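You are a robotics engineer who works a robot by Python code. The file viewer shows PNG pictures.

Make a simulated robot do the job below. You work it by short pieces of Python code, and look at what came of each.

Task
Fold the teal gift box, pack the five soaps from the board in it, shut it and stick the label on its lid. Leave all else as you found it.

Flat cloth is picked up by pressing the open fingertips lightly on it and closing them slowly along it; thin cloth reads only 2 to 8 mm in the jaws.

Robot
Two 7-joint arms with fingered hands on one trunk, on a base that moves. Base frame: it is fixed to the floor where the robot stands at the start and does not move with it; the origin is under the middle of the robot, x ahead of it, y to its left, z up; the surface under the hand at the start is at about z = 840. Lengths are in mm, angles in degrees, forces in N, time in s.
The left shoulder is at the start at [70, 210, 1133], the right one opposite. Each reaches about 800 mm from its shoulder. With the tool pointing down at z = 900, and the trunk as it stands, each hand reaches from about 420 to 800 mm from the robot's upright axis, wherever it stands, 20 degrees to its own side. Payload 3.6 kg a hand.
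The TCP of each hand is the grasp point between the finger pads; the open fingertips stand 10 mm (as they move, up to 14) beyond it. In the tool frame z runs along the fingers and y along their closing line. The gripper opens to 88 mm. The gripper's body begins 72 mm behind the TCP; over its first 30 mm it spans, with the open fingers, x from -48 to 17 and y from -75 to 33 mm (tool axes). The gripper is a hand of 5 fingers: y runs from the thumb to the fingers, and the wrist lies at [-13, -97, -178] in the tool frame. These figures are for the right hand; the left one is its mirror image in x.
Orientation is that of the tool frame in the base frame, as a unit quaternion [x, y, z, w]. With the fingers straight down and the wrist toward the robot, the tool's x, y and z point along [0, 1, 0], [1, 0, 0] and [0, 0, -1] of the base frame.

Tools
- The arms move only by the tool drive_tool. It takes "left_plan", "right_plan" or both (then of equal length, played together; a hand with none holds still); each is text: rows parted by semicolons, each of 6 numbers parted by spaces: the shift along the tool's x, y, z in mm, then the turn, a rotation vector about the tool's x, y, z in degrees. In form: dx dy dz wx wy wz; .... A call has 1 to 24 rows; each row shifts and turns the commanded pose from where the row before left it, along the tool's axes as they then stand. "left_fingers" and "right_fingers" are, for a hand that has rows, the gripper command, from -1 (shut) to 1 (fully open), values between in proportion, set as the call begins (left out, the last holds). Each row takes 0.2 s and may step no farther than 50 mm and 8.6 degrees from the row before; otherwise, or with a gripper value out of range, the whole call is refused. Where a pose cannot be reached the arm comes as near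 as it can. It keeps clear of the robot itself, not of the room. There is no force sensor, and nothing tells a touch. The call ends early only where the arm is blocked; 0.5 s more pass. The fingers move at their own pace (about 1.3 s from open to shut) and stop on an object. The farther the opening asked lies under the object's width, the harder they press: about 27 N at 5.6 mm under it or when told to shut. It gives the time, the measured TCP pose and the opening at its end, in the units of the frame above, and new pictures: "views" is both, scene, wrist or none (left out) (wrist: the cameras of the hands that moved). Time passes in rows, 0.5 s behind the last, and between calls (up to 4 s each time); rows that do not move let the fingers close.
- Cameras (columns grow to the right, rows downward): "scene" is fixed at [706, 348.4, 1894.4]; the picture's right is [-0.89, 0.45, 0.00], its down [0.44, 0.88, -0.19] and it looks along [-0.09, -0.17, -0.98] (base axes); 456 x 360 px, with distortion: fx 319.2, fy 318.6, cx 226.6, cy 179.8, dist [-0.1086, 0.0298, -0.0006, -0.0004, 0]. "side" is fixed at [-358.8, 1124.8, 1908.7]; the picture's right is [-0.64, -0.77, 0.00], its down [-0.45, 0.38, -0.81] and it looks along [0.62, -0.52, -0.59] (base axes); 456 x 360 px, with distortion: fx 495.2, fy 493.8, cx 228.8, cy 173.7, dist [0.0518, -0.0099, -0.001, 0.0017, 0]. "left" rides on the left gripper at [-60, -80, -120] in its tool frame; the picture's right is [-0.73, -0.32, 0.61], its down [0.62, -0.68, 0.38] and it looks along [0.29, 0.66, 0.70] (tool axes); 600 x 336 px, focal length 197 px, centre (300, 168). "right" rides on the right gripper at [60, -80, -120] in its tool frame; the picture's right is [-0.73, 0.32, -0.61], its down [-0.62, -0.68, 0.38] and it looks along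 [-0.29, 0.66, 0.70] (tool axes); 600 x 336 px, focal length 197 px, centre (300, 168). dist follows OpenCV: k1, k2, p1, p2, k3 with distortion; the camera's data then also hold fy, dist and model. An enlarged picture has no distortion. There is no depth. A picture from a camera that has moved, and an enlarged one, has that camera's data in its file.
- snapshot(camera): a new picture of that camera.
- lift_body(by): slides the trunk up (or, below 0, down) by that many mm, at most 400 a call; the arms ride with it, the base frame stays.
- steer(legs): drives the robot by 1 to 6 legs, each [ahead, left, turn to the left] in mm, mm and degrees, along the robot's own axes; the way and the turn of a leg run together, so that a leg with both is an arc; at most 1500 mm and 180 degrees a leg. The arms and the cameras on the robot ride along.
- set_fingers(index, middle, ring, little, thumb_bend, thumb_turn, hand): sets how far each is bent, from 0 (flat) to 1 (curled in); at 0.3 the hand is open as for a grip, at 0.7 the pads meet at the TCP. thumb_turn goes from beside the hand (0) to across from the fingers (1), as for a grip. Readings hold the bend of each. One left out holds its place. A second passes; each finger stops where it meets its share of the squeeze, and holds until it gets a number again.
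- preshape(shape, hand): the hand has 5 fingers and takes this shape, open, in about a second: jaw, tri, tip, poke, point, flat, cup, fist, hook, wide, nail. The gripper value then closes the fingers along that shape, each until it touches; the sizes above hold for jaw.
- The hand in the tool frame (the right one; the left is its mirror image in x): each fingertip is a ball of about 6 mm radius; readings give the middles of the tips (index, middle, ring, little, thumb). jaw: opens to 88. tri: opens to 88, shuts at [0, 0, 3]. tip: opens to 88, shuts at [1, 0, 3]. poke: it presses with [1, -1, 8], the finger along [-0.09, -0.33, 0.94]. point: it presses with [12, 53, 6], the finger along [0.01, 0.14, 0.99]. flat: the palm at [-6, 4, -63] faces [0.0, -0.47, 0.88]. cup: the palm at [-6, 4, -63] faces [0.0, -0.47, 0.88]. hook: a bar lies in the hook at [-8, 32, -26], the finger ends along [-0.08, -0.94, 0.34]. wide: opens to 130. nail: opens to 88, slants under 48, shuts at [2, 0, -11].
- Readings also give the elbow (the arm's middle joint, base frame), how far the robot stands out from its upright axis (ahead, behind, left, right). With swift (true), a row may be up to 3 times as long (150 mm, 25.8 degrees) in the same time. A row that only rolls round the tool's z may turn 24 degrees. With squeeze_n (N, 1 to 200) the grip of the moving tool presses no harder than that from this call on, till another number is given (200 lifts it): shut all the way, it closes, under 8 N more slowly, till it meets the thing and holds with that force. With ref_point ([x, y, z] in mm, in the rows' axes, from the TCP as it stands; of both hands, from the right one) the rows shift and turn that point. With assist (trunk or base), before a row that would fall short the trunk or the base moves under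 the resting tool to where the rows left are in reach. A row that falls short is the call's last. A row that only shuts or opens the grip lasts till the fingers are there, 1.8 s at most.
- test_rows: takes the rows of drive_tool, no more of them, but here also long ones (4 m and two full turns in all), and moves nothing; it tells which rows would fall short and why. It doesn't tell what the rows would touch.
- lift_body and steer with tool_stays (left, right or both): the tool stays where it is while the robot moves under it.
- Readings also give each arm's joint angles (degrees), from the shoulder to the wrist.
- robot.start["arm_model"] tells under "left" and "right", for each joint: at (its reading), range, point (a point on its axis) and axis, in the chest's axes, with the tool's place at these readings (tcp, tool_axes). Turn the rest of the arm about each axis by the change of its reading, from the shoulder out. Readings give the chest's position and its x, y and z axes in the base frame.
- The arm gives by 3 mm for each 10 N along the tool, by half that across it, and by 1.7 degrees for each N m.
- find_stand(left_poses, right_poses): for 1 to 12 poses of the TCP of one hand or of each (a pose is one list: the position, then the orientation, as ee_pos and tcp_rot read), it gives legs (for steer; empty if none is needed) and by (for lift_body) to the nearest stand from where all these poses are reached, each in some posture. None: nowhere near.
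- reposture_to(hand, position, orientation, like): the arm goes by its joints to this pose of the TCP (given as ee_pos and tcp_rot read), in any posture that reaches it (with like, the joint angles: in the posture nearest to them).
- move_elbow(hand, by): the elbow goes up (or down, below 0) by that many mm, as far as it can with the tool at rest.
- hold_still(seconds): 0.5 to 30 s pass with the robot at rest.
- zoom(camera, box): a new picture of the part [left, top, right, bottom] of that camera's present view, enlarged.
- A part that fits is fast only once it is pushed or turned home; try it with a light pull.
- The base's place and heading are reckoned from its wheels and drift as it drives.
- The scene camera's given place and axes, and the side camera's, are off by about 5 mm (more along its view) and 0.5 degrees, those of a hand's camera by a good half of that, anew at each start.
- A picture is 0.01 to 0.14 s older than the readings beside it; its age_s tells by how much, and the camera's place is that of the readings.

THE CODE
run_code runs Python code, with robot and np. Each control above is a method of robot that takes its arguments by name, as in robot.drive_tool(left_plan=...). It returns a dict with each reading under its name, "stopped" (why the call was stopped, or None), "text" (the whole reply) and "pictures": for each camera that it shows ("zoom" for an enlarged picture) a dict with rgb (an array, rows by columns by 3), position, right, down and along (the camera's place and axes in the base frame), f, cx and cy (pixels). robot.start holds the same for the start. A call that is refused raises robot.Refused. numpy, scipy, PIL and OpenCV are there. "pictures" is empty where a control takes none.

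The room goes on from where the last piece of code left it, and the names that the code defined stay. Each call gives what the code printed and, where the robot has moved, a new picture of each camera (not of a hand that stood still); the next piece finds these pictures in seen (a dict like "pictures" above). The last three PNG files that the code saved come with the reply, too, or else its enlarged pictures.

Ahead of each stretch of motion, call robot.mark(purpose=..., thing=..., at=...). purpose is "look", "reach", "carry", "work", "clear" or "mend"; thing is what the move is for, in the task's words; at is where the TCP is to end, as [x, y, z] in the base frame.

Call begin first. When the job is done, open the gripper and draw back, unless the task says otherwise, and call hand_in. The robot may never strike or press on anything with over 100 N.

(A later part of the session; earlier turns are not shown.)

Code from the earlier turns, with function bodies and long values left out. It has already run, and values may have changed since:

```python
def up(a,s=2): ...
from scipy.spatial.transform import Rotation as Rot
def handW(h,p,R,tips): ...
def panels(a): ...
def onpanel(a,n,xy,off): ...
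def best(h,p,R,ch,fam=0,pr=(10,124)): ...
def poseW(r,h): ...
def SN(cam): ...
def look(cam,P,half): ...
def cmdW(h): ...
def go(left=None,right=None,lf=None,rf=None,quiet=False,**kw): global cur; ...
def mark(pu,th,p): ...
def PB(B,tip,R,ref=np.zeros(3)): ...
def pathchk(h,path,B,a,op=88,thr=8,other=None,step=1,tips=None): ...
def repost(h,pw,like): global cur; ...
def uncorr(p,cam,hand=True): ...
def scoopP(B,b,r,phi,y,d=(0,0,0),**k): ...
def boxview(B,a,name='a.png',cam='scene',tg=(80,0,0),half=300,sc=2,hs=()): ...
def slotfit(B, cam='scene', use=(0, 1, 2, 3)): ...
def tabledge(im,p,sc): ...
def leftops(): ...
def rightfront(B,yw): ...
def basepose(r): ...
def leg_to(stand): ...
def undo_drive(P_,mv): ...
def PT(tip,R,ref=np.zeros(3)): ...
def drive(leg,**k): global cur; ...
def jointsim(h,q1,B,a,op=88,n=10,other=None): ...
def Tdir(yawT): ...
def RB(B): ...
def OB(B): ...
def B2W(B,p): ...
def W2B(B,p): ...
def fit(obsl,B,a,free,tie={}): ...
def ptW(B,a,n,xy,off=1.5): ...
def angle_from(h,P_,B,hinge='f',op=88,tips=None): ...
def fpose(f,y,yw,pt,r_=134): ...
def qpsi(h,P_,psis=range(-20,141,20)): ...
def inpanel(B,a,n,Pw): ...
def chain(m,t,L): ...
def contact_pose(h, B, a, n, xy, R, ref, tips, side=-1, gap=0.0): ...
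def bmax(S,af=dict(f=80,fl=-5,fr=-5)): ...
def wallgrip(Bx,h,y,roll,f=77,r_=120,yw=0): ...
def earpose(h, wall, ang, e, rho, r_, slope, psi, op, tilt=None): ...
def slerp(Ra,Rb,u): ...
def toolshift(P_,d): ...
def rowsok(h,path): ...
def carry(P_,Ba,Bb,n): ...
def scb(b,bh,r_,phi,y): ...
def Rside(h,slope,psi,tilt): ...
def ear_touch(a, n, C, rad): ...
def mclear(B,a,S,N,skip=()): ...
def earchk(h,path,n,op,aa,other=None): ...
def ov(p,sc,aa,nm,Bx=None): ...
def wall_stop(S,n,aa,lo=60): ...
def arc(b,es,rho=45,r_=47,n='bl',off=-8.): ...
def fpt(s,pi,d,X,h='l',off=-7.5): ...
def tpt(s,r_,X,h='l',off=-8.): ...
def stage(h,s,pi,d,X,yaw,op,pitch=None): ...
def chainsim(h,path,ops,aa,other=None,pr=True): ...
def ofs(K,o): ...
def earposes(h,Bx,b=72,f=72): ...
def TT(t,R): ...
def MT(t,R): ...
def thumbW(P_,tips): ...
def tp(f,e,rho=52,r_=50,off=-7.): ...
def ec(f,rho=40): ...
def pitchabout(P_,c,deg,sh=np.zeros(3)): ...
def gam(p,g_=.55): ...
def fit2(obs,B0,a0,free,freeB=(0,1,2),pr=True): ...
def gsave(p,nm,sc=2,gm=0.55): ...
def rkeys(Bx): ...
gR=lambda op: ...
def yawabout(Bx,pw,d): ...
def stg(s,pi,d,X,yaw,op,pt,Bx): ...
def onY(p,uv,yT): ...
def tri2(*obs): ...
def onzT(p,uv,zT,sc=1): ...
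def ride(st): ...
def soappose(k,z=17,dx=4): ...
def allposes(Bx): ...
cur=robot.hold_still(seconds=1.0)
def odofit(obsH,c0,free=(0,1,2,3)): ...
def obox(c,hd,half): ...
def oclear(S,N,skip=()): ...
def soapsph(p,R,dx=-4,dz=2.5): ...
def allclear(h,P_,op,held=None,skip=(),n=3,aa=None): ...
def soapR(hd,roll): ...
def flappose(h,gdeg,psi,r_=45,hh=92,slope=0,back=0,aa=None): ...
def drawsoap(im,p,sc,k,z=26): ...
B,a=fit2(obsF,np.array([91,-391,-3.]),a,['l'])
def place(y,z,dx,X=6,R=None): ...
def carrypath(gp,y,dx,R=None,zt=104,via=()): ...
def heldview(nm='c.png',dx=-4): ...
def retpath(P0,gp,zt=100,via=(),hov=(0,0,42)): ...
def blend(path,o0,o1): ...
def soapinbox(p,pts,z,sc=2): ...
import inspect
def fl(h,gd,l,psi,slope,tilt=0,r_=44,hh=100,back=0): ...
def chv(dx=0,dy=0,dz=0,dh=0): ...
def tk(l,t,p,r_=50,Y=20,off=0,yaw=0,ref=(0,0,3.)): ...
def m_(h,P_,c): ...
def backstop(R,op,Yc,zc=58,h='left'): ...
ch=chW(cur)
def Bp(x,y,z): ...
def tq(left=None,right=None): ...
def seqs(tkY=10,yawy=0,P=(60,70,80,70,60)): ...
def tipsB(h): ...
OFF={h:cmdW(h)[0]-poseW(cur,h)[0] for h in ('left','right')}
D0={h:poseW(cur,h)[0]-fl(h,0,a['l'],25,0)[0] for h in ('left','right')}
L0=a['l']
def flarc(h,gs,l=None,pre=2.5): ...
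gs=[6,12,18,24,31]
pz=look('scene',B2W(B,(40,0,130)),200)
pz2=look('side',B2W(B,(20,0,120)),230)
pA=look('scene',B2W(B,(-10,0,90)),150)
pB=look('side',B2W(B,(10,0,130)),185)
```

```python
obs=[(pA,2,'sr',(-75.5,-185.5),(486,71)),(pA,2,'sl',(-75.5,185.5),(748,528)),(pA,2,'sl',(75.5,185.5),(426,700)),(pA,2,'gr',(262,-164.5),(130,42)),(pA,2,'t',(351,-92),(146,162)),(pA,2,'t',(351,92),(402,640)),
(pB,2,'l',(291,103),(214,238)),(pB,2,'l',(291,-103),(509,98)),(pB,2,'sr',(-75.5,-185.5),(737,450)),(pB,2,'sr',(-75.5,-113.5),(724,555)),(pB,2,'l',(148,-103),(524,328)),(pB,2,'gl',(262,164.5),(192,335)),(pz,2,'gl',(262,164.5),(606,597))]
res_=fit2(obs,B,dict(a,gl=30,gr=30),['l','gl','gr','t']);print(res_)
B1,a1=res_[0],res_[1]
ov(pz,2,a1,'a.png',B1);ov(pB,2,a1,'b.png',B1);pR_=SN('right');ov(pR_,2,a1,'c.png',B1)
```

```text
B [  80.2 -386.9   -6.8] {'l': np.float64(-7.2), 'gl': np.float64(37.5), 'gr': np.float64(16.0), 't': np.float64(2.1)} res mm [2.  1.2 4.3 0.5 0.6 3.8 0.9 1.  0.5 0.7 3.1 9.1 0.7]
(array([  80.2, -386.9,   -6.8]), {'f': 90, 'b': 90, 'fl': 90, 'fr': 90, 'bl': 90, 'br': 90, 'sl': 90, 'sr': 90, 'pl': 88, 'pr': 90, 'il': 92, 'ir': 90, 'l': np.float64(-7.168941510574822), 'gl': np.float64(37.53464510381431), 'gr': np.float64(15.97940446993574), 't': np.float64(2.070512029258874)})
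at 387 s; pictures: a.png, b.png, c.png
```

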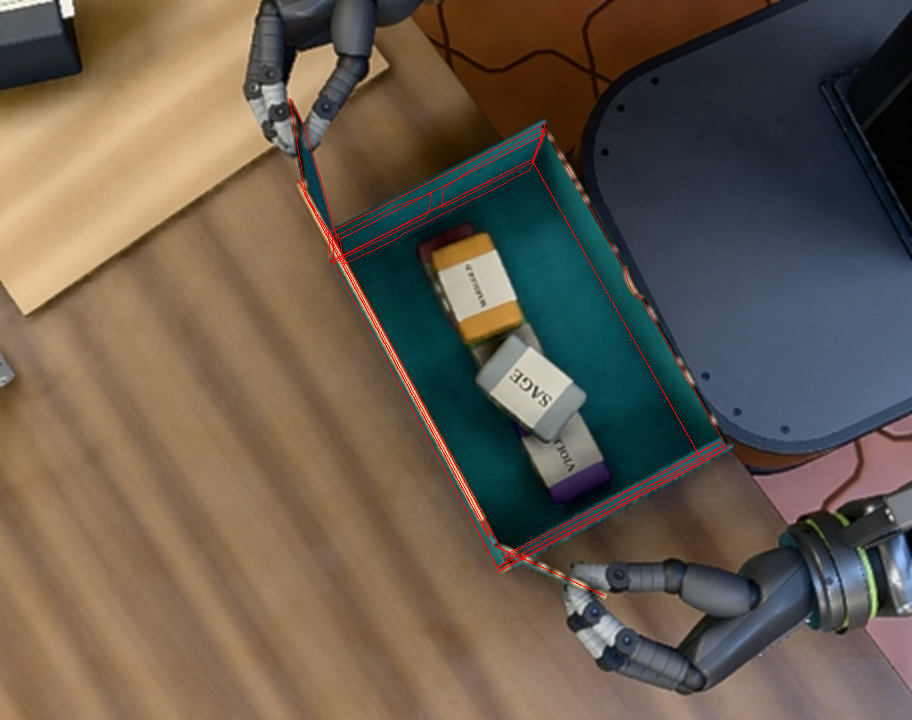

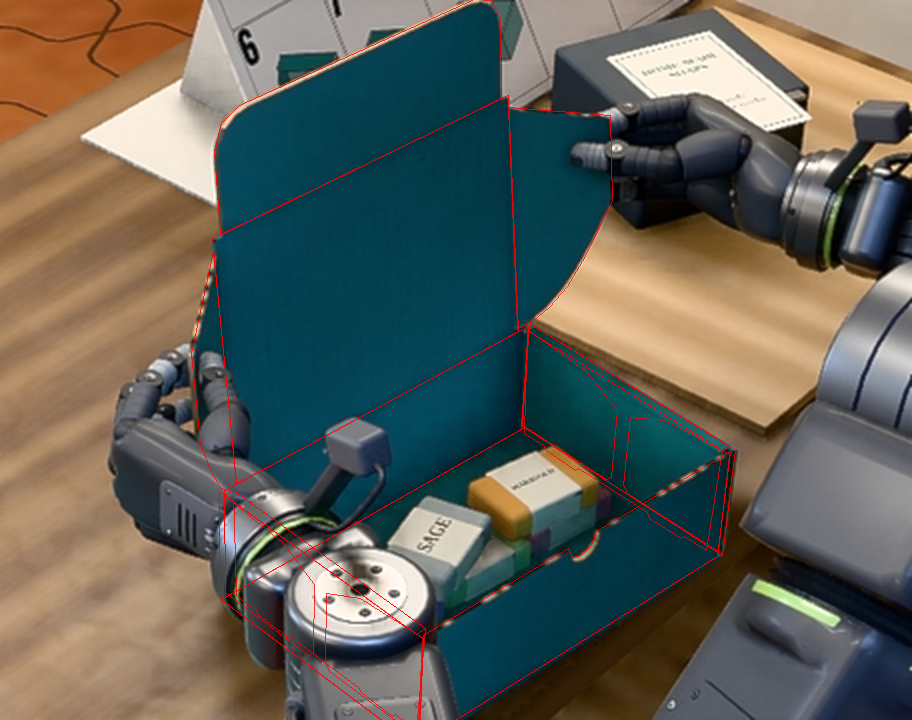

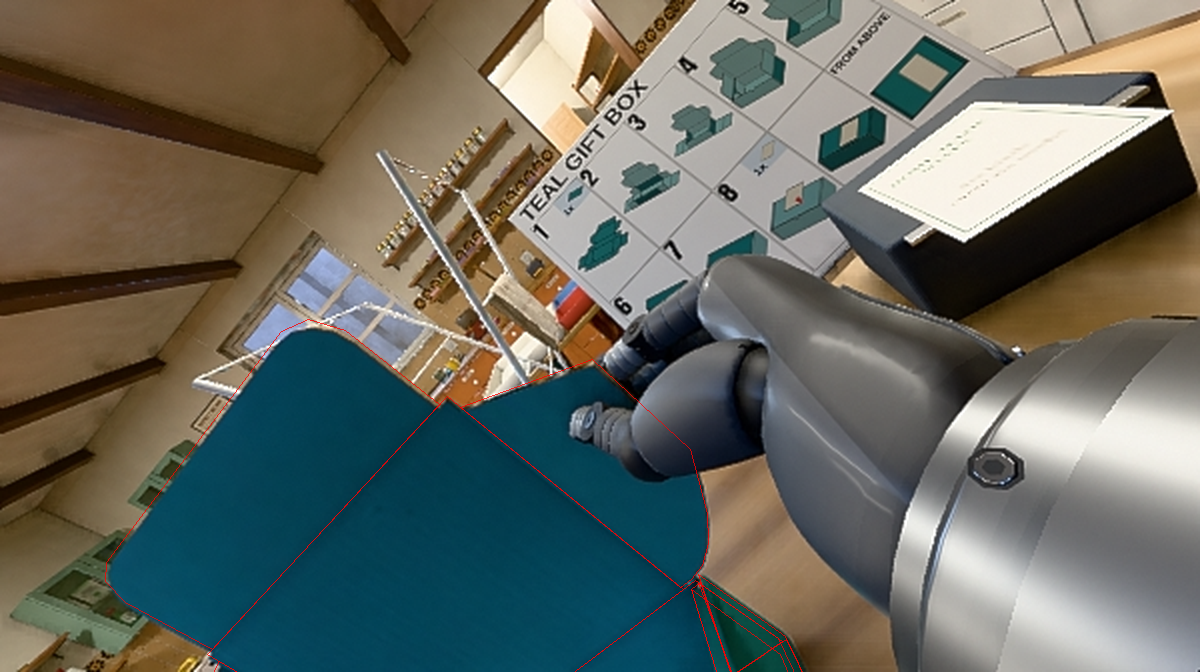

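```python
Bold=B.copy();B=np.array(B1);a=dict(a1);a['t']=0
def inpan(name,pW,aa=None,Bx=None):
    (R_,t_),_=panels(aa or a)[name];return R_.T@(W2B(B if Bx is None else Bx,pW)-t_)
CT={}
for h in ('left','right'):
    P_=poseW(cur,h);T_=[P_[0]+P_[1]@np.array(t_) for t_ in cur[h+'_fingertips']]
    print(h,[inpan('g'+h[0],t_).round(1).tolist() for t_ in T_],inpan('g'+h[0],P_[0]+P_[1]@[0,0,3.]).round(1))
    CT[h]=inpan('g'+h[0],P_[0]+P_[1]@[0,0,3.])
```

```text
left [[250.4, 148.7, -5.2], [240.1, 148.4, -6.2], [222.2, 151.8, -6.5], [207.5, 160.7, -7.7], [246.4, 148.5, 3.5]] [244.5 148.6  -0.2]
right [[249.7, -148.2, -4.8], [236.5, -146.7, -5.9], [222.8, -150.4, -6.9], [209.5, -162.3, -10.6], [245.5, -147.9, 3.4]] [ 245.  -146.7   -0.6]
at 387 s; pictures: none, as the robot has not moved
```

```python
def fl2(h,Bx,gd,l,psi,r_,hh,slope=0,tilt=0,ref=(0,0,3.),off=0):
    k=h[0];sg=1 if k=='l' else -1;aa=dict(a);aa['g'+k]=gd;aa['l']=l
    pt=onpanel(aa,'g'+k,(146+hh,sg*(103+r_)),off)
    return PB(Bx,pt,Rside(h,slope,psi,tilt),np.array(ref,float))
B2=np.array([104,-392,-3.3])
def stage2(h,ss):
    sg=1 if h=='left' else -1;k=h[0];out=[]
    r_=abs(CT[h][1])-103;hh=CT[h][0]-146
    c0=cmdW(h)
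    def nom(s):
        Bx=B+(B2-B)*s;gd=a['g'+k]+(62-a['g'+k])*s;l=a['l']+(-4-a['l'])*s
        p0=37.5+sg*(-3.3-B[2])   # present psi in the box's frame
        psi=p0+((47-p0)*s if h=='left' else (55-p0)*min(1,1.8*s))
        return fl2(h,Bx,gd,l,psi,r_,hh)
    e0=c0[0]-nom(0)[0];e1=OFF[h]+RB(B2)@np.array([0,-sg*3.8,0])
    print(h,e0.round(1),e1.round(1),np.degrees(Rot.from_matrix(c0[1].T@nom(0)[1]).as_rotvec()).round(1))
    return [(nom(s)[0]+e0+(e1-e0)*s,nom(s)[1]) for s in ss]
ss=np.linspace(0,1,8)[1:]
pL,pR=stage2('left',ss),stage2('right',ss)
for x,y in zip(pL,pR): print(W2B(Bold,x[0]).round(1),W2B(Bold,y[0]).round(1))
t_=tq(left=pL,right=pR);print(t_)
if 'every row' in t_[0]:
    r=go(left=pL,right=pR)
    aN=dict(a,gl=62,gr=62,l=-4)
    pz=look('scene',B2W(B2,(20,0,110)),190);ov(pz,2,aN,'a.png',B2)
    pz2=look('side',B2W(B2,(20,0,130)),200);ov(pz2,2,aN,'b.png',B2)
```

```text
left [ 0.3 -3.6 -0.5] [-0.  -4.1 -1.1] [-0. -0.  0.]
right [2.8 6.  1. ] [1.  4.8 1.5] [0. 0. 0.]
[ 51.7 138.6 174.2] [  53.2 -137.8  174.8]
[ 50.9 136.7 174.2] [  52.3 -135.3  175.4]
[ 50.3 134.6 174.2] [  51.6 -132.5  175.8]
[ 49.8 132.4 174. ] [  51.2 -129.2  176.1]
[ 49.5 130.  173.9] [  51.4 -125.9  176.3]
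[ 49.4 127.4 173.7] [  51.8 -122.2  176.4]
[ 49.4 124.7 173.4] [  52.7 -118.2  176.4]
['every row is in reach']
left T [ 149.2 -269.3  176.5] err(T) [0.1 2.7 3. ] rot [ 0.3 -0.2  0.5] open 0.0 bend [0.71, 0.71, 0.71, 0.72, 0.7, 1.0] q [ -9.  39. -21. 123. 130.  37. -10.]
right T [ 136.1 -518.8  176.3] err(T) [-2.3 -4.  -0.2] rot [-0.4  0.  -0.3] open 0.2 bend [0.71, 0.71, 0.71, 0.69, 0.7, 1.0] q [ -2.   3. -27. 112. -51. -30. 138.]
at 389 s; pictures: scene, right, left, side, a.png, b.png
```

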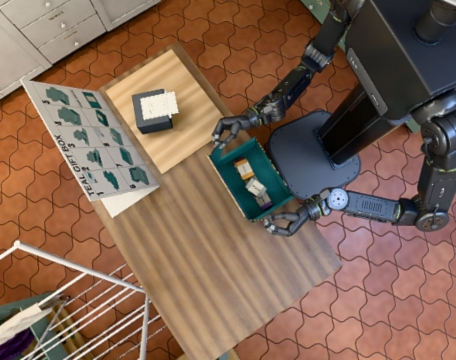

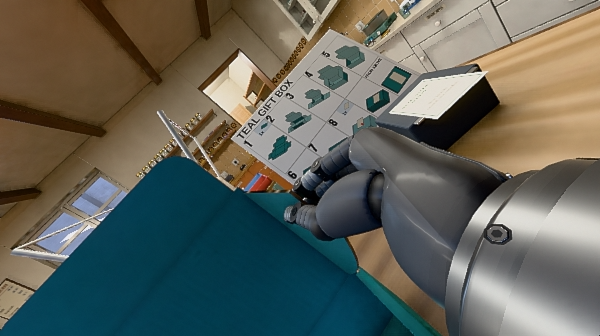

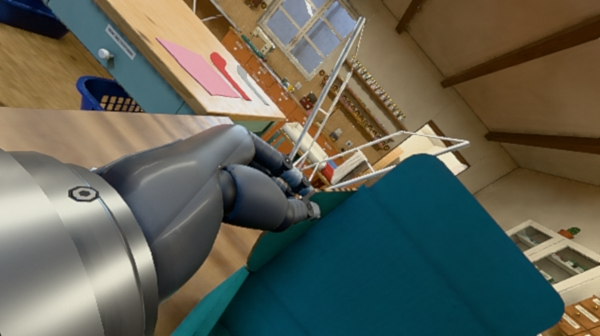

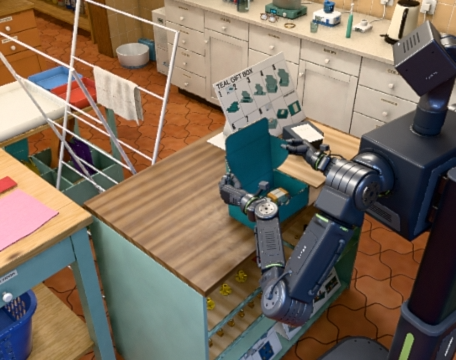

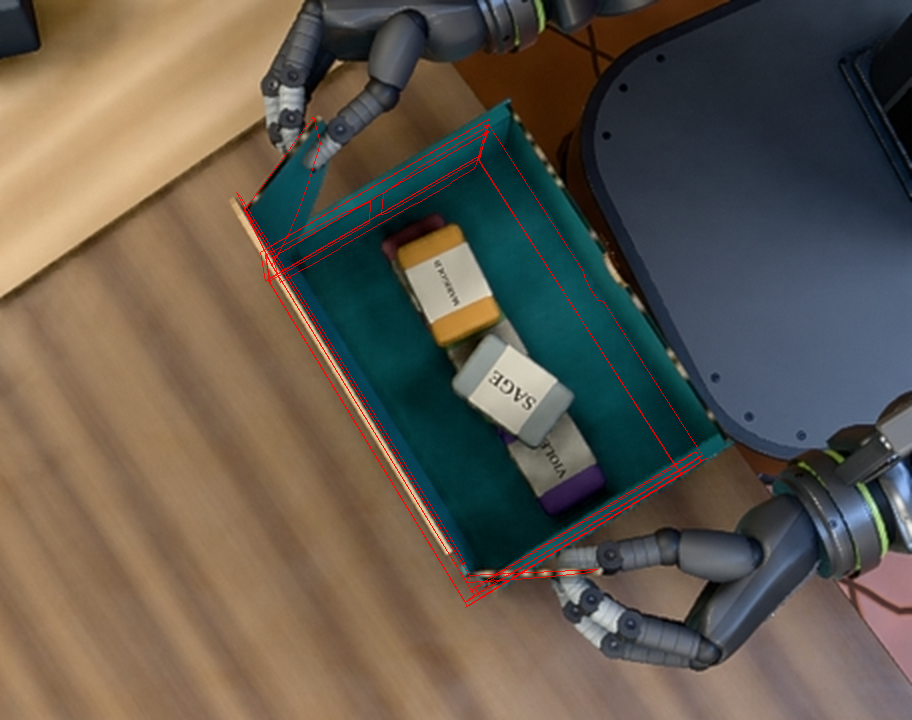

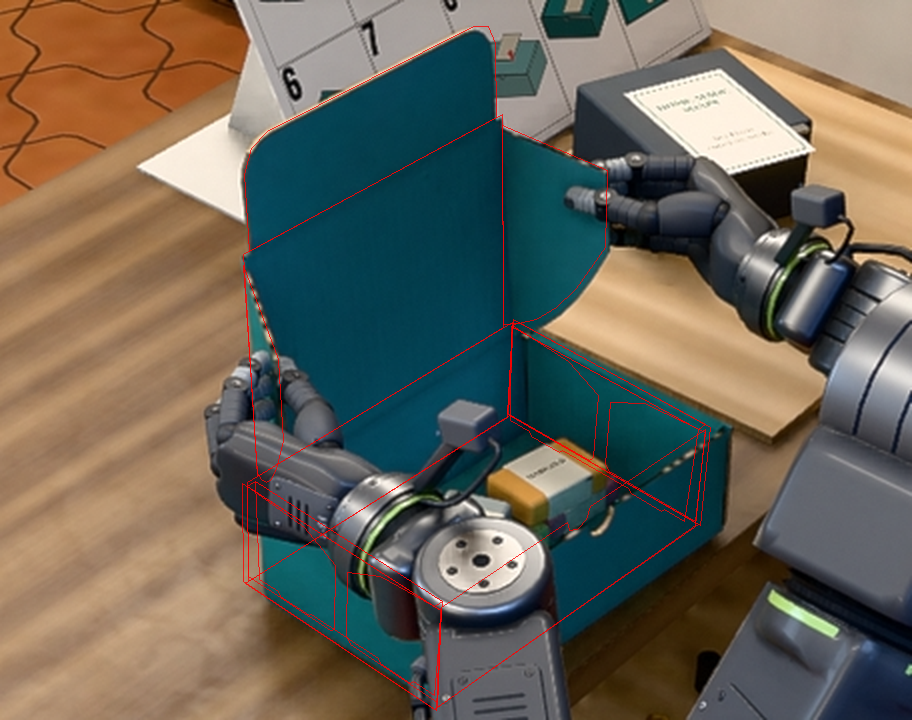

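```python
obs=[(pz,2,'sr',(-75.5,-185.5),(509,99)),(pz,2,'sl',(-75.5,185.5),(729,451)),(pz,2,'gr',(262,-164.5),(320,117)),(pz,2,'gl',(262,164.5),(602,572)),(pz,2,'t',(351,-92),(234,201)),(pz,2,'t',(351,92),(450,553)),
(pz2,2,'l',(291,103),(243,257)),(pz2,2,'l',(291,-103),(501,118)),(pz2,2,'sr',(-75.5,-185.5),(733,427)),(pz2,2,'sr',(-75.5,-113.5),(723,527)),(pz2,2,'gr',(262,-164.5),(606,168)),(pz2,2,'gr',(210,-164.5),(609,252))]
B1,a1=fit2(obs,B2,aN,['l','gl','gr','t'])
ov(pz,2,a1,'a.png',B1);ov(pz2,2,a1,'b.png',B1)
B=np.array(B1);a=dict(a1)
for h in ('left','right'):
    P_=poseW(cur,h);T_=[P_[0]+P_[1]@np.array(t_) for t_ in cur[h+'_fingertips']]
    print(h,[inpan('g'+h[0],t_).round(1).tolist() for t_ in T_],inpan('g'+h[0],P_[0]+P_[1]@[0,0,3.]).round(1),np.round(cur[h+'_fingertips']).tolist())
    CT[h]=inpan('g'+h[0],P_[0]+P_[1]@[0,0,3.])
```

```text
B [  89.6 -392.6   -2.9] {'l': np.float64(-10.4), 'gl': np.float64(59.0), 'gr': np.float64(67.7), 't': np.float64(4.7)} res mm [3.6 5.7 1.3 0.4 0.7 0.6 0.3 1.2 5.8 4.8 0.4 3. ]
left [[250.0, 144.5, -3.8], [234.4, 143.2, -4.0], [221.0, 145.3, -5.4], [208.3, 151.7, -7.9], [244.6, 146.5, 4.8]] [243.9 145.4   0.8] [[-5.0, 6.0, 4.0], [10.0, 4.0, 3.0], [23.0, 3.0, -1.0], [35.0, 3.0, -10.0], [-1.0, -4.0, 3.0]]
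right [[249.5, -143.6, -6.2], [235.6, -142.1, -7.3], [220.7, -143.1, -9.9], [207.4, -149.8, -19.5], [243.0, -146.1, 1.5]] [ 243.7 -144.3   -3.5] [[5.0, 3.0, 4.0], [-9.0, 3.0, 3.0], [-23.0, 4.0, -0.0], [-36.0, 11.0, -11.0], [0.0, -5.0, 2.0]]
at 389 s; pictures: a.png, b.png
```

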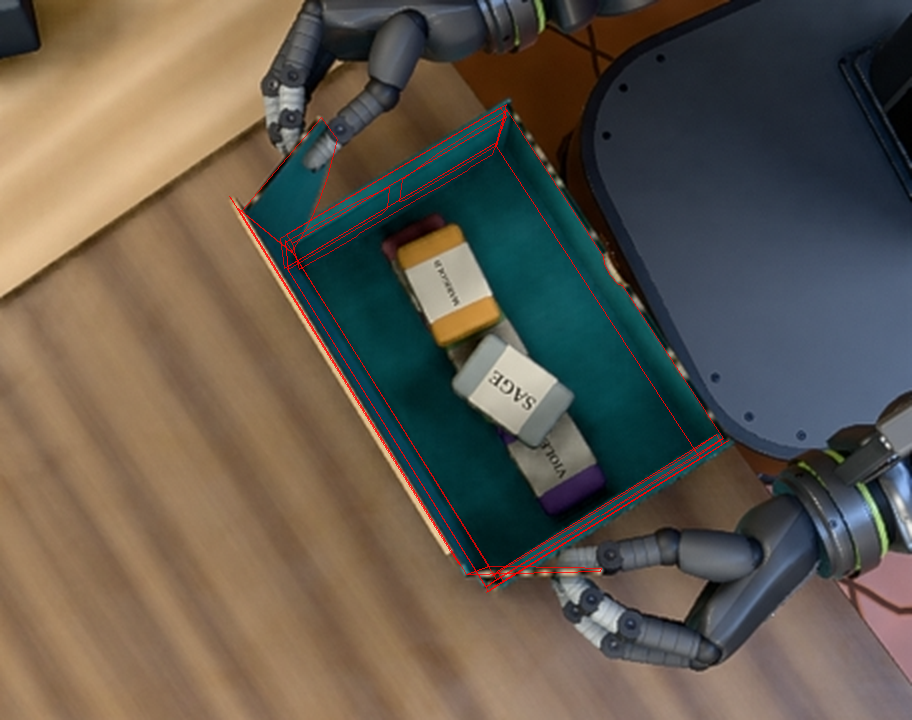

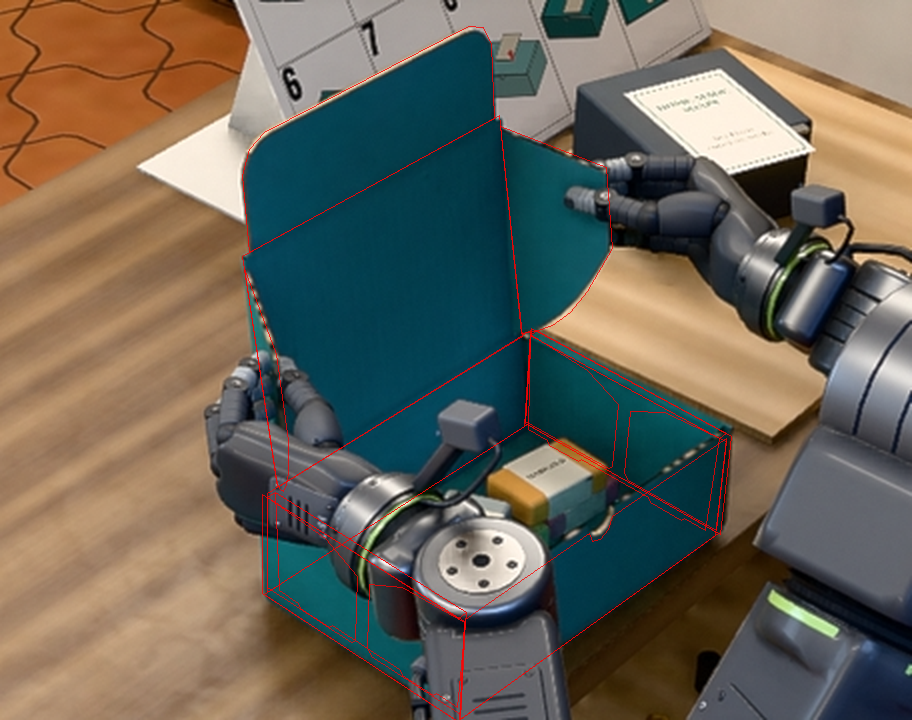

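```python
for h in ('right','left'):
    cur=robot.set_fingers(thumb_bend=0.42,hand=h)
for h in ('left','right'): print(h,W2B(B,poseW(cur,h)[0]).round(1),(W2B(B,poseW(cur,h)[0])-W2B(B,cmdW(h)[0])).round(1),np.round(cur[h+'_fingertips']).tolist(),cur[h+'_bend'])
pz=look('scene',B2W(B2,(20,0,110)),190);ov(pz,2,a,'a.png')
pz2=look('side',B2W(B2,(20,0,130)),200);ov(pz2,2,a,'b.png')
```

```text
left [ 54.2 124.8 174. ] [1.  1.3 0.5] [[-5.0, 6.0, 4.0], [8.0, 4.0, 4.0], [23.0, 4.0, 0.0], [35.0, 0.0, -10.0], [3.0, -35.0, 3.0]] [0.7, 0.7, 0.71, 0.72, 0.34, 1.0]
right [  54.1 -120.5  176.7] [-0.9 -1.   0.2] [[5.0, 5.0, 3.0], [-8.0, 4.0, 3.0], [-23.0, 4.0, -0.0], [-36.0, 11.0, -11.0], [-4.0, -36.0, 3.0]] [0.71, 0.71, 0.71, 0.69, 0.49, 1.0]
at 392 s; pictures: scene, right, left, side, a.png, b.png
```

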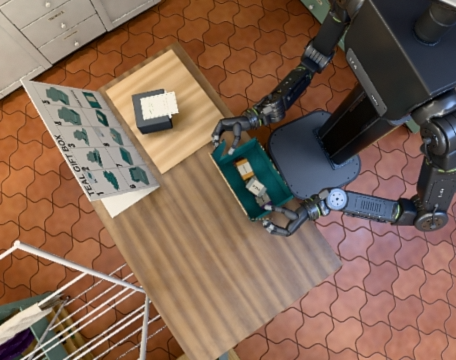

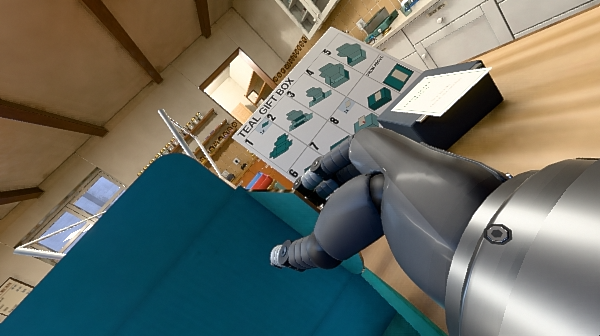

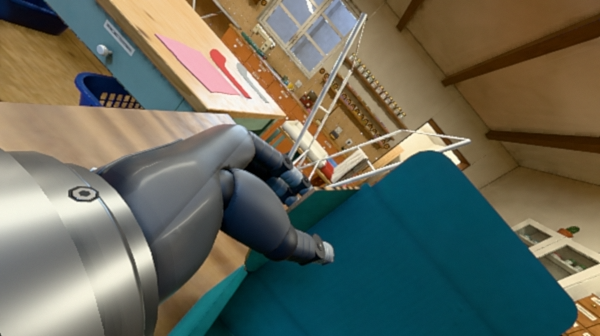

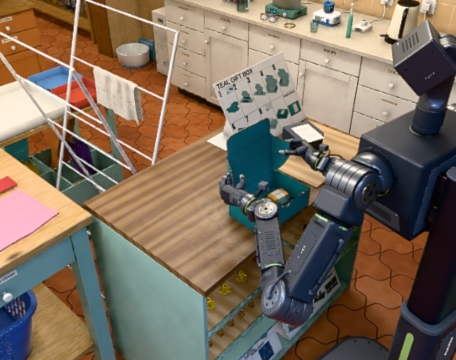

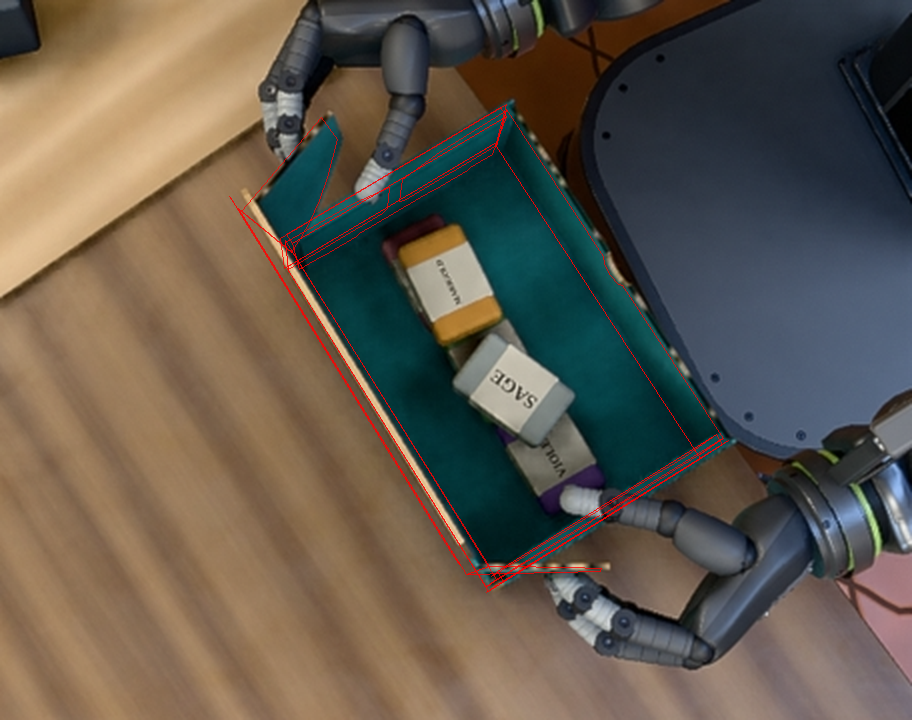

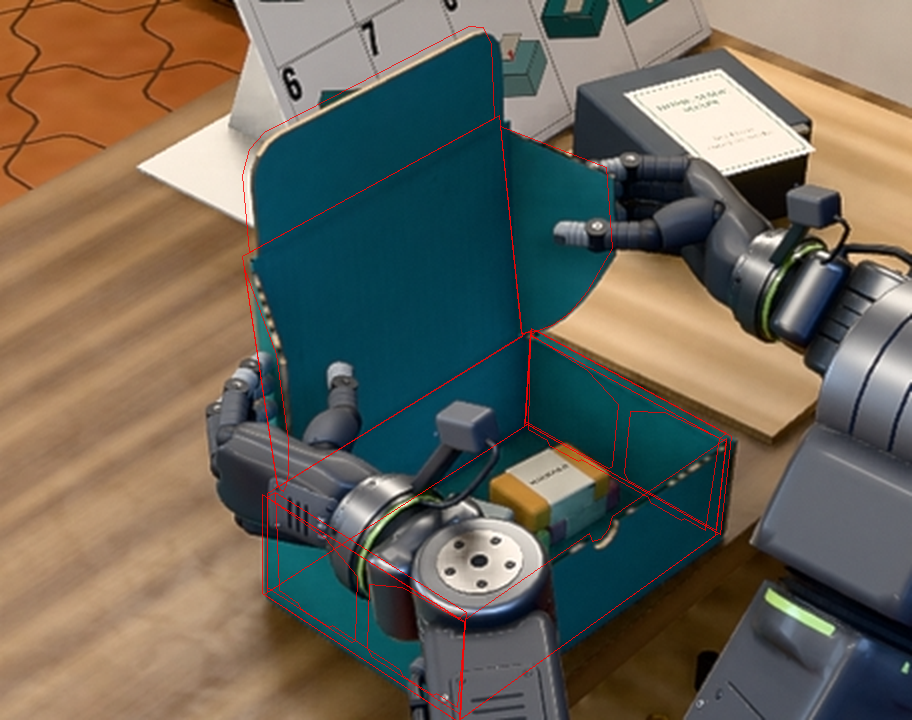

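```python
obs=[(pz,2,'sr',(-75.5,-185.5),(512,100)),(pz,2,'sl',(-75.5,185.5),(735,441)),(pz,2,'gr',(262,-164.5),(329,112)),(pz,2,'gl',(262,164.5),(610,566)),(pz,2,'t',(351,-92),(244,192)),(pz,2,'t',(351,92),(462,543)),
(pz2,2,'l',(291,103),(250,260)),(pz2,2,'l',(291,-103),(510,121)),(pz2,2,'sr',(-75.5,-185.5),(737,440)),(pz2,2,'sr',(-75.5,-113.5),(729,535)),(pz2,2,'gr',(262,-164.5),(612,174))]
B1,a1=fit2(obs,B,a,['l','gl','gr','t'])
B=np.array(B1);a=dict(a1)
REF={'left':np.array([2,5,3.5]),'right':np.array([-2,4.5,3.])}
for h in ('left','right'):
    P_=poseW(cur,h);T_=[P_[0]+P_[1]@np.array(t_) for t_ in cur[h+'_fingertips']]
    CT[h]=inpan('g'+h[0],P_[0]+P_[1]@REF[h])
    print(h,[inpan('g'+h[0],t_).round(1).tolist() for t_ in T_],CT[h].round(1))
pL_=SN('left');ov(pL_,2,a,'b.png');pR_=SN('right');ov(pR_,2,a,'c.png');ov(pz,2,a,'a.png')
```

```text
B [  86.1 -392.7   -3. ] {'l': np.float64(-9.6), 'gl': np.float64(59.0), 'gr': np.float64(67.5), 't': np.float64(4.7)} res mm [0.9 2.  0.9 0.3 0.4 0.2 0.6 1.6 0.4 2.3 1.9]
left [[248.7, 138.8, -6.1], [234.9, 136.6, -5.4], [220.3, 138.5, -7.5], [206.3, 147.1, -7.5], [235.4, 146.4, 32.6]] [241.3 138.1  -6.3]
right [[250.8, -136.8, -6.7], [237.4, -135.3, -6.6], [222.4, -136.3, -8.7], [209.1, -143.2, -18.3], [238.3, -144.2, 32.2]] [ 243.9 -136.    -7. ]
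at 392 s; pictures: b.png, c.png, a.png
```

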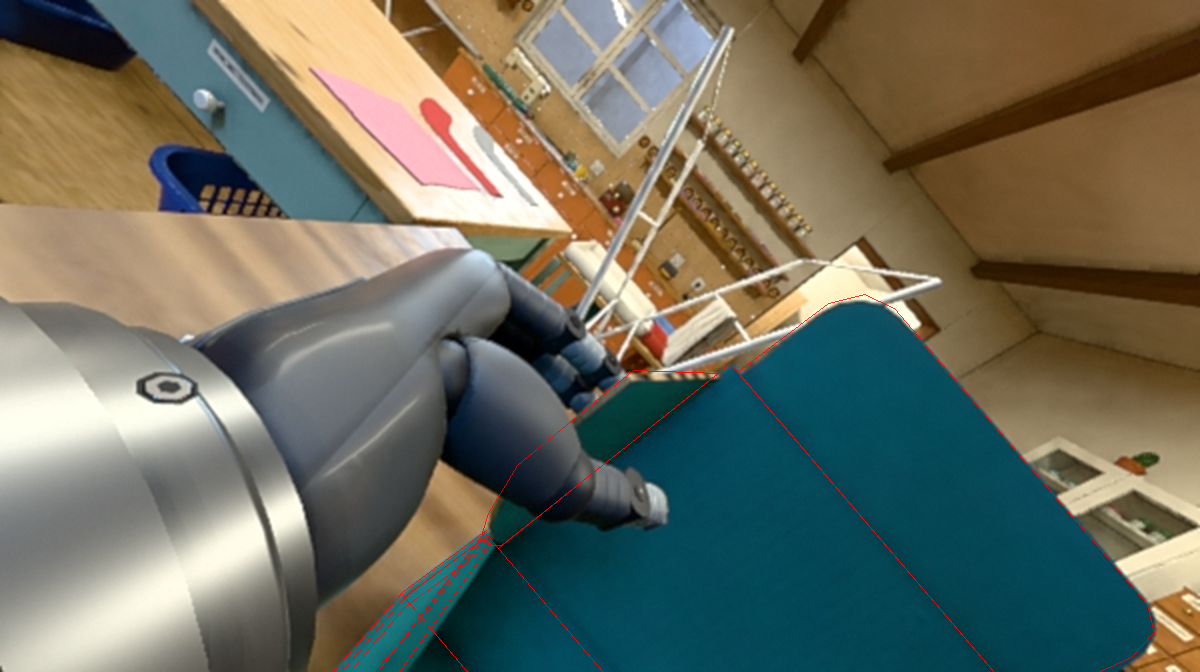

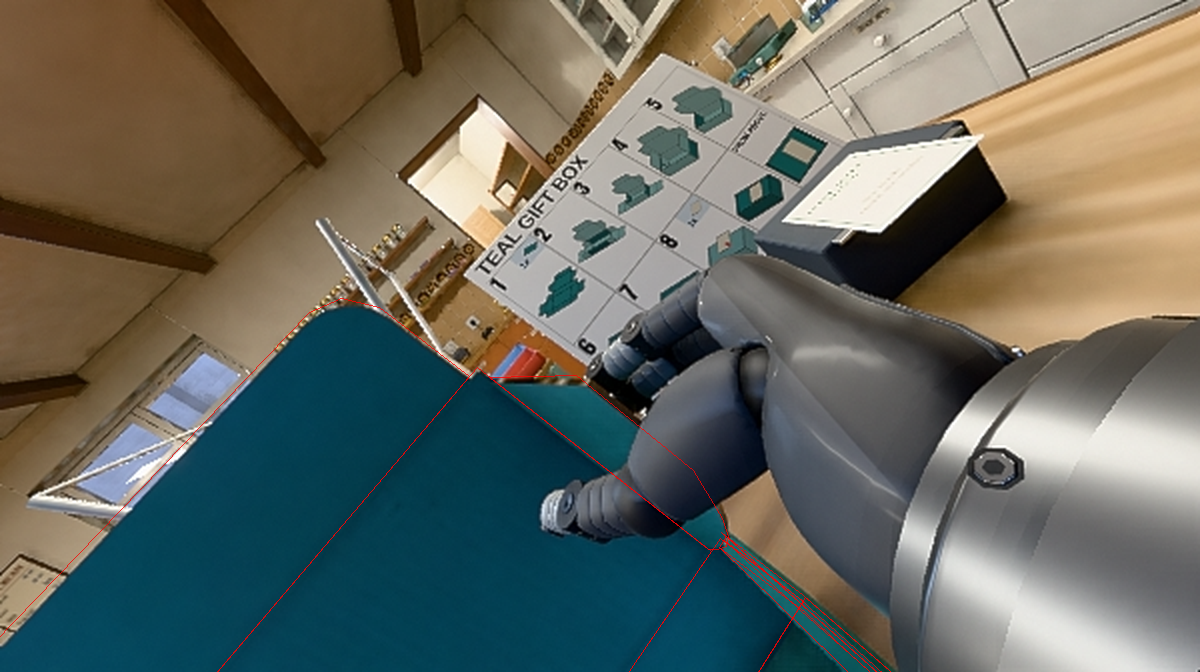

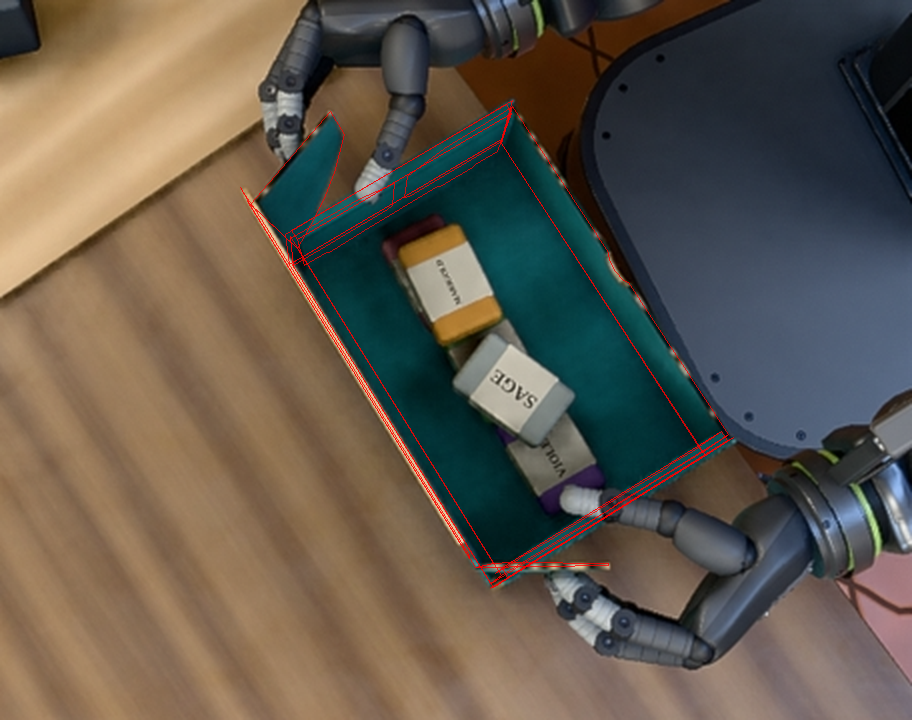

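```python
def mytips(h,th=None):
    T_=np.array(cur[h+'_fingertips'],float)
    if th is not None: T_[4]=(T_[4][0],th,2 if th>-45 else 0)
    return T_
def stage3(h,gd,l,psi,tilt=0,Bx=None):
    k=h[0];p0=47 if h=='left' else 55
    dd=(gd-psi)-(a['g'+k]-p0)
    r_=abs(CT[h][1])-103-6*np.radians(dd);hh=CT[h][0]-146
    return fl2(h,B if Bx is None else Bx,gd,l,psi,r_,hh,0,tilt,REF[h],off=-6.3)
for h in ('left','right'):
    print(h,(stage3(h,a['g'+h[0]],a['l'],47 if h=='left' else 55)[0]-poseW(cur,h)[0]).round(1))
    for gd,l,psi,tilt in ((93,-5,50,0),(93,20,48,0),(93,40,45,0),(93,40,40,-5),(93,45,45,0)):
        P_=stage3(h,gd,l,psi,tilt);aa=dict(a,gl=gd,gr=gd,l=l)
        for th in (None,-55):
            S,N=handW(h,*P_,mytips(h,th));N=list(N)
            ids=[i for i,n in enumerate(N) if n not in('Itip','Mtip','Rtip')]
            print('  ',gd,l,psi,tilt,th,[(round(c[0]),c[1]) for c in sorted(mclear(B,aa,S[ids],[N[i] for i in ids]))[:4]],round(best(h,*P_,ch)[0]))
```

```text
left [ 0.  0. -0.]
   93 -5 50 0 None [(4, 'gl:Tmid'), (25, 'l:Mmid'), (49, 't:Imid'), (54, 'pl:ring')] 19
   93 -5 50 0 -55 [(4, 'gl:Ltip'), (25, 'l:Mmid'), (49, 't:Imid'), (54, 'pl:ring')] 19
   93 20 48 0 None [(1, 'gl:Tmid'), (25, 'l:Imid'), (37, 'pl:Lmid'), (37, 'sl:Lmid')] 17
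   93 20 48 0 -55 [(6, 'gl:Ltip'), (25, 'l:Imid'), (37, 'pl:Lmid'), (37, 'sl:Lmid')] 17
   93 40 45 0 None [(-1, 'gl:Tmid'), (12, 'pl:Ltip'), (12, 'sl:Ltip'), (13, 'il:Ltip')] 20
   93 40 45 0 -55 [(7, 'gl:Ltip'), (12, 'pl:Ltip'), (12, 'sl:Ltip'), (13, 'il:Ltip')] 20
   93 40 40 -5 None [(-5, 'gl:Tmid'), (11, 'pl:Ltip'), (11, 'sl:Ltip'), (12, 'il:Ltip')] 24
   93 40 40 -5 -55 [(8, 'gl:Ltip'), (11, 'pl:Ltip'), (11, 'sl:Ltip'), (12, 'il:Ltip')] 24
   93 45 45 0 None [(0, 'gl:Tmid'), (4, 'pl:Ltip'), (4, 'sl:Ltip'), (6, 'il:Ltip')] 12
   93 45 45 0 -55 [(4, 'pl:Ltip'), (4, 'sl:Ltip'), (6, 'il:Ltip'), (7, 'gl:Ltip')] 12
right [-0.3  0.6  0.1]
   93 -5 50 0 None [(2, 'gr:Tmid'), (23, 'l:Mmid'), (46, 't:Imid'), (57, 'pr:ring')] 29
   93 -5 50 0 -55 [(8, 'gr:Imid'), (23, 'l:Mmid'), (46, 't:Imid'), (57, 'pr:ring')] 29
   93 20 48 0 None [(0, 'gr:Tmid'), (23, 'l:Imid'), (41, 'pr:Ltip'), (41, 'sr:Ltip')] 23
   93 20 48 0 -55 [(8, 'gr:Imid'), (23, 'l:Imid'), (41, 'pr:Ltip'), (41, 'sr:Ltip')] 23
   93 40 45 0 None [(0, 'gr:Tmid'), (16, 'pr:Ltip'), (16, 'sr:Ltip'), (19, 'ir:Ltip')] 14
   93 40 45 0 -55 [(8, 'gr:Imid'), (16, 'pr:Ltip'), (16, 'sr:Ltip'), (19, 'ir:Ltip')] 14
   93 40 40 -5 None [(-3, 'gr:Tmid'), (16, 'pr:Ltip'), (16, 'sr:Ltip'), (19, 'ir:Ltip')] 13
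   93 40 40 -5 -55 [(8, 'gr:Imid'), (16, 'pr:Ltip'), (16, 'sr:Ltip'), (19, 'ir:Ltip')] 13
   93 45 45 0 None [(1, 'gr:Tmid'), (9, 'pr:Ltip'), (9, 'sr:Ltip'), (13, 'ir:Ltip')] 10
   93 45 45 0 -55 [(8, 'gr:Imid'), (9, 'pr:Ltip'), (9, 'sr:Ltip'), (13, 'ir:Ltip')] 10
at 392 s; pictures: none, as the robot has not moved
```

```python
for h in ('right','left'):
    cur=robot.set_fingers(thumb_bend=0.18,hand=h)
for h in ('left','right'): print(h,np.round(cur[h+'_fingertips']).tolist())
def st3path(h,ss,gE=94,lE=-5,pre=2.5):
    k=h[0];sg=1 if k=='l' else -1;p0=47 if k=='l' else 55
    nom=lambda s:stage3(h,a['g'+k]+(gE-a['g'+k])*s,a['l']+(lE-a['l'])*s,p0+(48-p0)*s)
    e0=cmdW(h)[0]-nom(0)[0];e1=OFF[h]*0.5+RB(B)@np.array([0,-sg*pre,0])
    return [(nom(s)[0]+e0+(e1-e0)*s,nom(s)[1]) for s in ss]
ss=np.linspace(0,1,6)[1:]
pL,pR=st3path('left',ss),st3path('right',ss)
mark('work','lid flaps of the gift box',pR[-1][0])
t_=tq(left=pL,right=pR);print(t_)
if 'every row' in t_[0]:
    r=go(left=pL,right=pR)
    aN=dict(a,gl=94,gr=94,l=-5)
    pz=look('scene',B2W(B,(20,0,110)),170);ov(pz,2,aN,'a.png')
    pz2=look('side',B2W(B,(20,0,130)),200);ov(pz2,2,aN,'b.png')
    for h in ('left','right'): print(h,tipsB(h).round(1).tolist())
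```

```text
left [[-5.0, 6.0, 4.0], [8.0, 4.0, 4.0], [23.0, 4.0, 0.0], [35.0, 0.0, -10.0], [5.0, -58.0, -2.0]]
right [[5.0, 5.0, 3.0], [-8.0, 4.0, 3.0], [-23.0, 4.0, -1.0], [-36.0, 11.0, -11.0], [-7.0, -57.0, -3.0]]
['every row is in reach']
left T [ 136.7 -291.   172.2] err(T) [ 0.8  1.2 -0.5] rot [0.1 0.3 0. ] open 48.9 bend [0.71, 0.7, 0.71, 0.72, 0.12, 1.0] q [ -9.  36. -24. 124. 128.  40. -13.]
right T [ 126.2 -501.9  175.9] err(T) [-2.5 -3.7 -0.5] rot [-0.2  0.3 -0.3] open 47.7 bend [0.71, 0.69, 0.71, 0.69, 0.1, 1.0] q [ -0.   8. -30. 114. -42. -29. 136.]
left [[51.6, 105.8, 177.5], [51.9, 106.4, 163.6], [47.7, 106.8, 149.4], [37.9, 111.2, 136.8], [4.1, 62.7, 166.3]]
right [[50.4, -108.9, 181.5], [52.8, -109.0, 167.0], [47.9, -109.3, 152.8], [44.5, -122.2, 139.9], [5.7, -66.3, 169.1]]
at 395 s; pictures: scene, right, left, side, a.png, b.png
```

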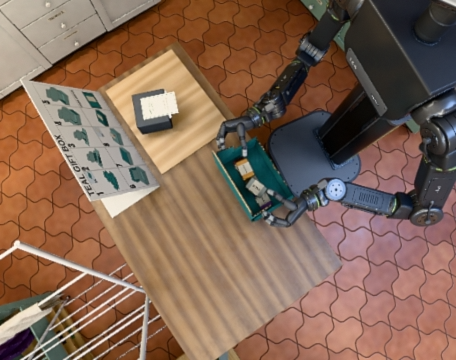

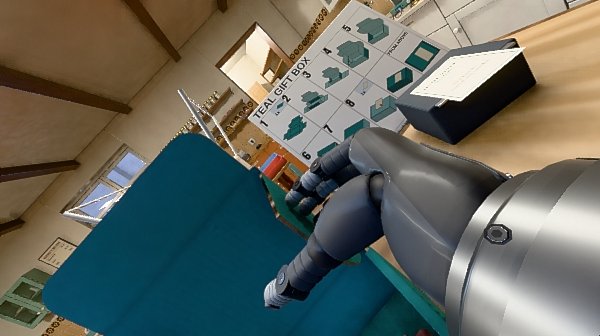

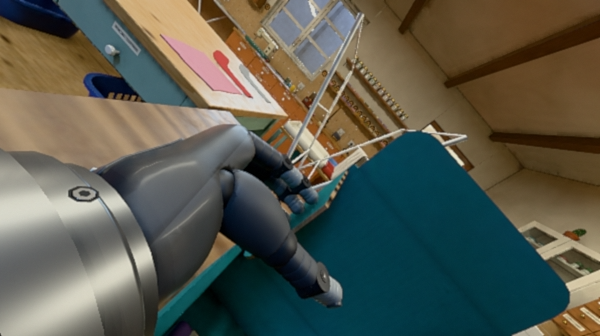

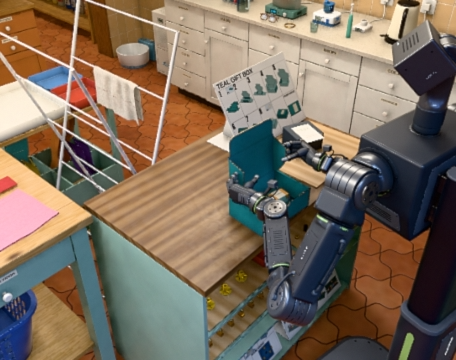

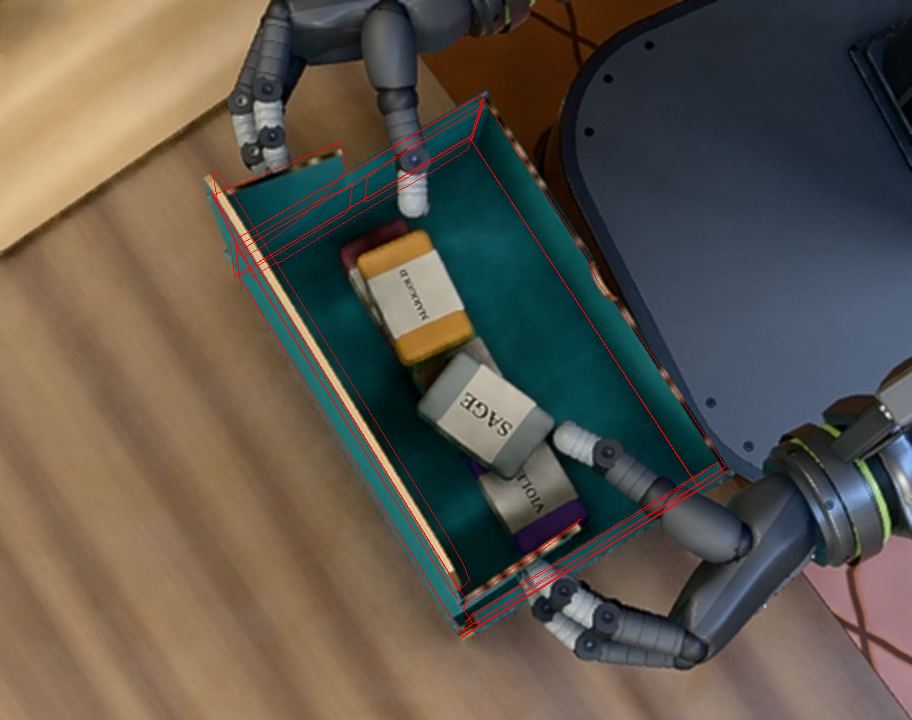

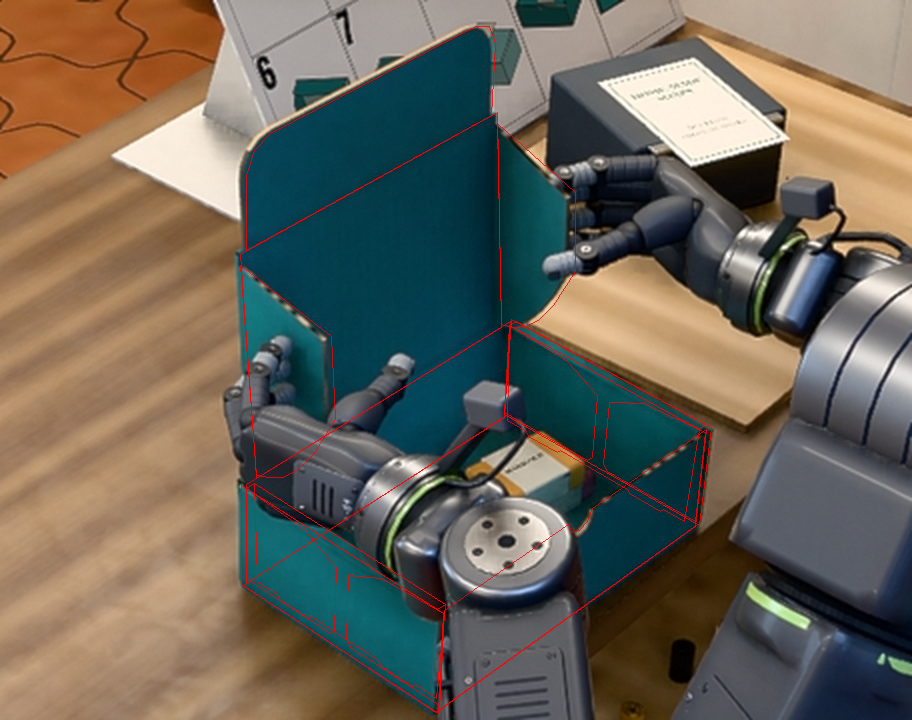

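```python
obs=[(pz,2,'sr',(-75.5,-185.5),(485,94)),(pz,2,'sl',(-75.5,185.5),(733,472)),(pz,2,'gr',(262,-164.5),(343,152)),(pz,2,'gl',(262,164.5),(578,529)),(pz,2,'t',(351,-92),(208,178)),(pz,2,'t',(351,92),(455,585)),(pz,2,'sl',(75.5,185.5),(460,640)),
(pz2,2,'l',(291,103),(237,251)),(pz2,2,'l',(291,-103),(496,114)),(pz2,2,'sr',(-75.5,-185.5),(712,430)),(pz2,2,'gl',(262,164.5),(325,338)),(pz2,2,'sl',(75.5,185.5),(238,480)),(pz2,2,'sl',(75.5,113.5),(241,583))]
B1,a1=fit2(obs,B,aN,['l','gl','gr','t'])
B=np.array(B1);a=dict(a1)
for h in ('left','right'):
    P_=poseW(cur,h);T_=[P_[0]+P_[1]@np.array(t_) for t_ in cur[h+'_fingertips']]
    CT[h]=inpan('g'+h[0],P_[0]+P_[1]@REF[h])
    print(h,[inpan('g'+h[0],t_).round(1).tolist() for t_ in T_],CT[h].round(1))
pL_=SN('left');ov(pL_,2,a,'b.png');pR_=SN('right');ov(pR_,2,a,'c.png');ov(pz,2,a,'a.png')
```

```text
B [  87.4 -392.2   -3.6] {'l': np.float64(-5.4), 'gl': np.float64(91.8), 'gr': np.float64(97.5), 't': np.float64(2.2)} res mm [1.  2.3 0.  0.9 0.7 5.1 5.5 0.8 1.3 1.2 0.8 2.3 0.8]
left [[247.3, 137.2, -3.8], [233.4, 135.7, -4.3], [218.8, 138.4, -4.8], [205.4, 146.9, -9.4], [231.7, 184.4, 38.3]] [239.9 137.1  -3.6]
right [[251.3, -135.7, -10.3], [237.1, -132.0, -9.9], [222.4, -135.5, -10.8], [209.4, -135.8, -23.8], [234.7, -184.6, 25.8]] [ 243.7 -134.4   -9.5]
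at 395 s; pictures: b.png, c.png, a.png
```

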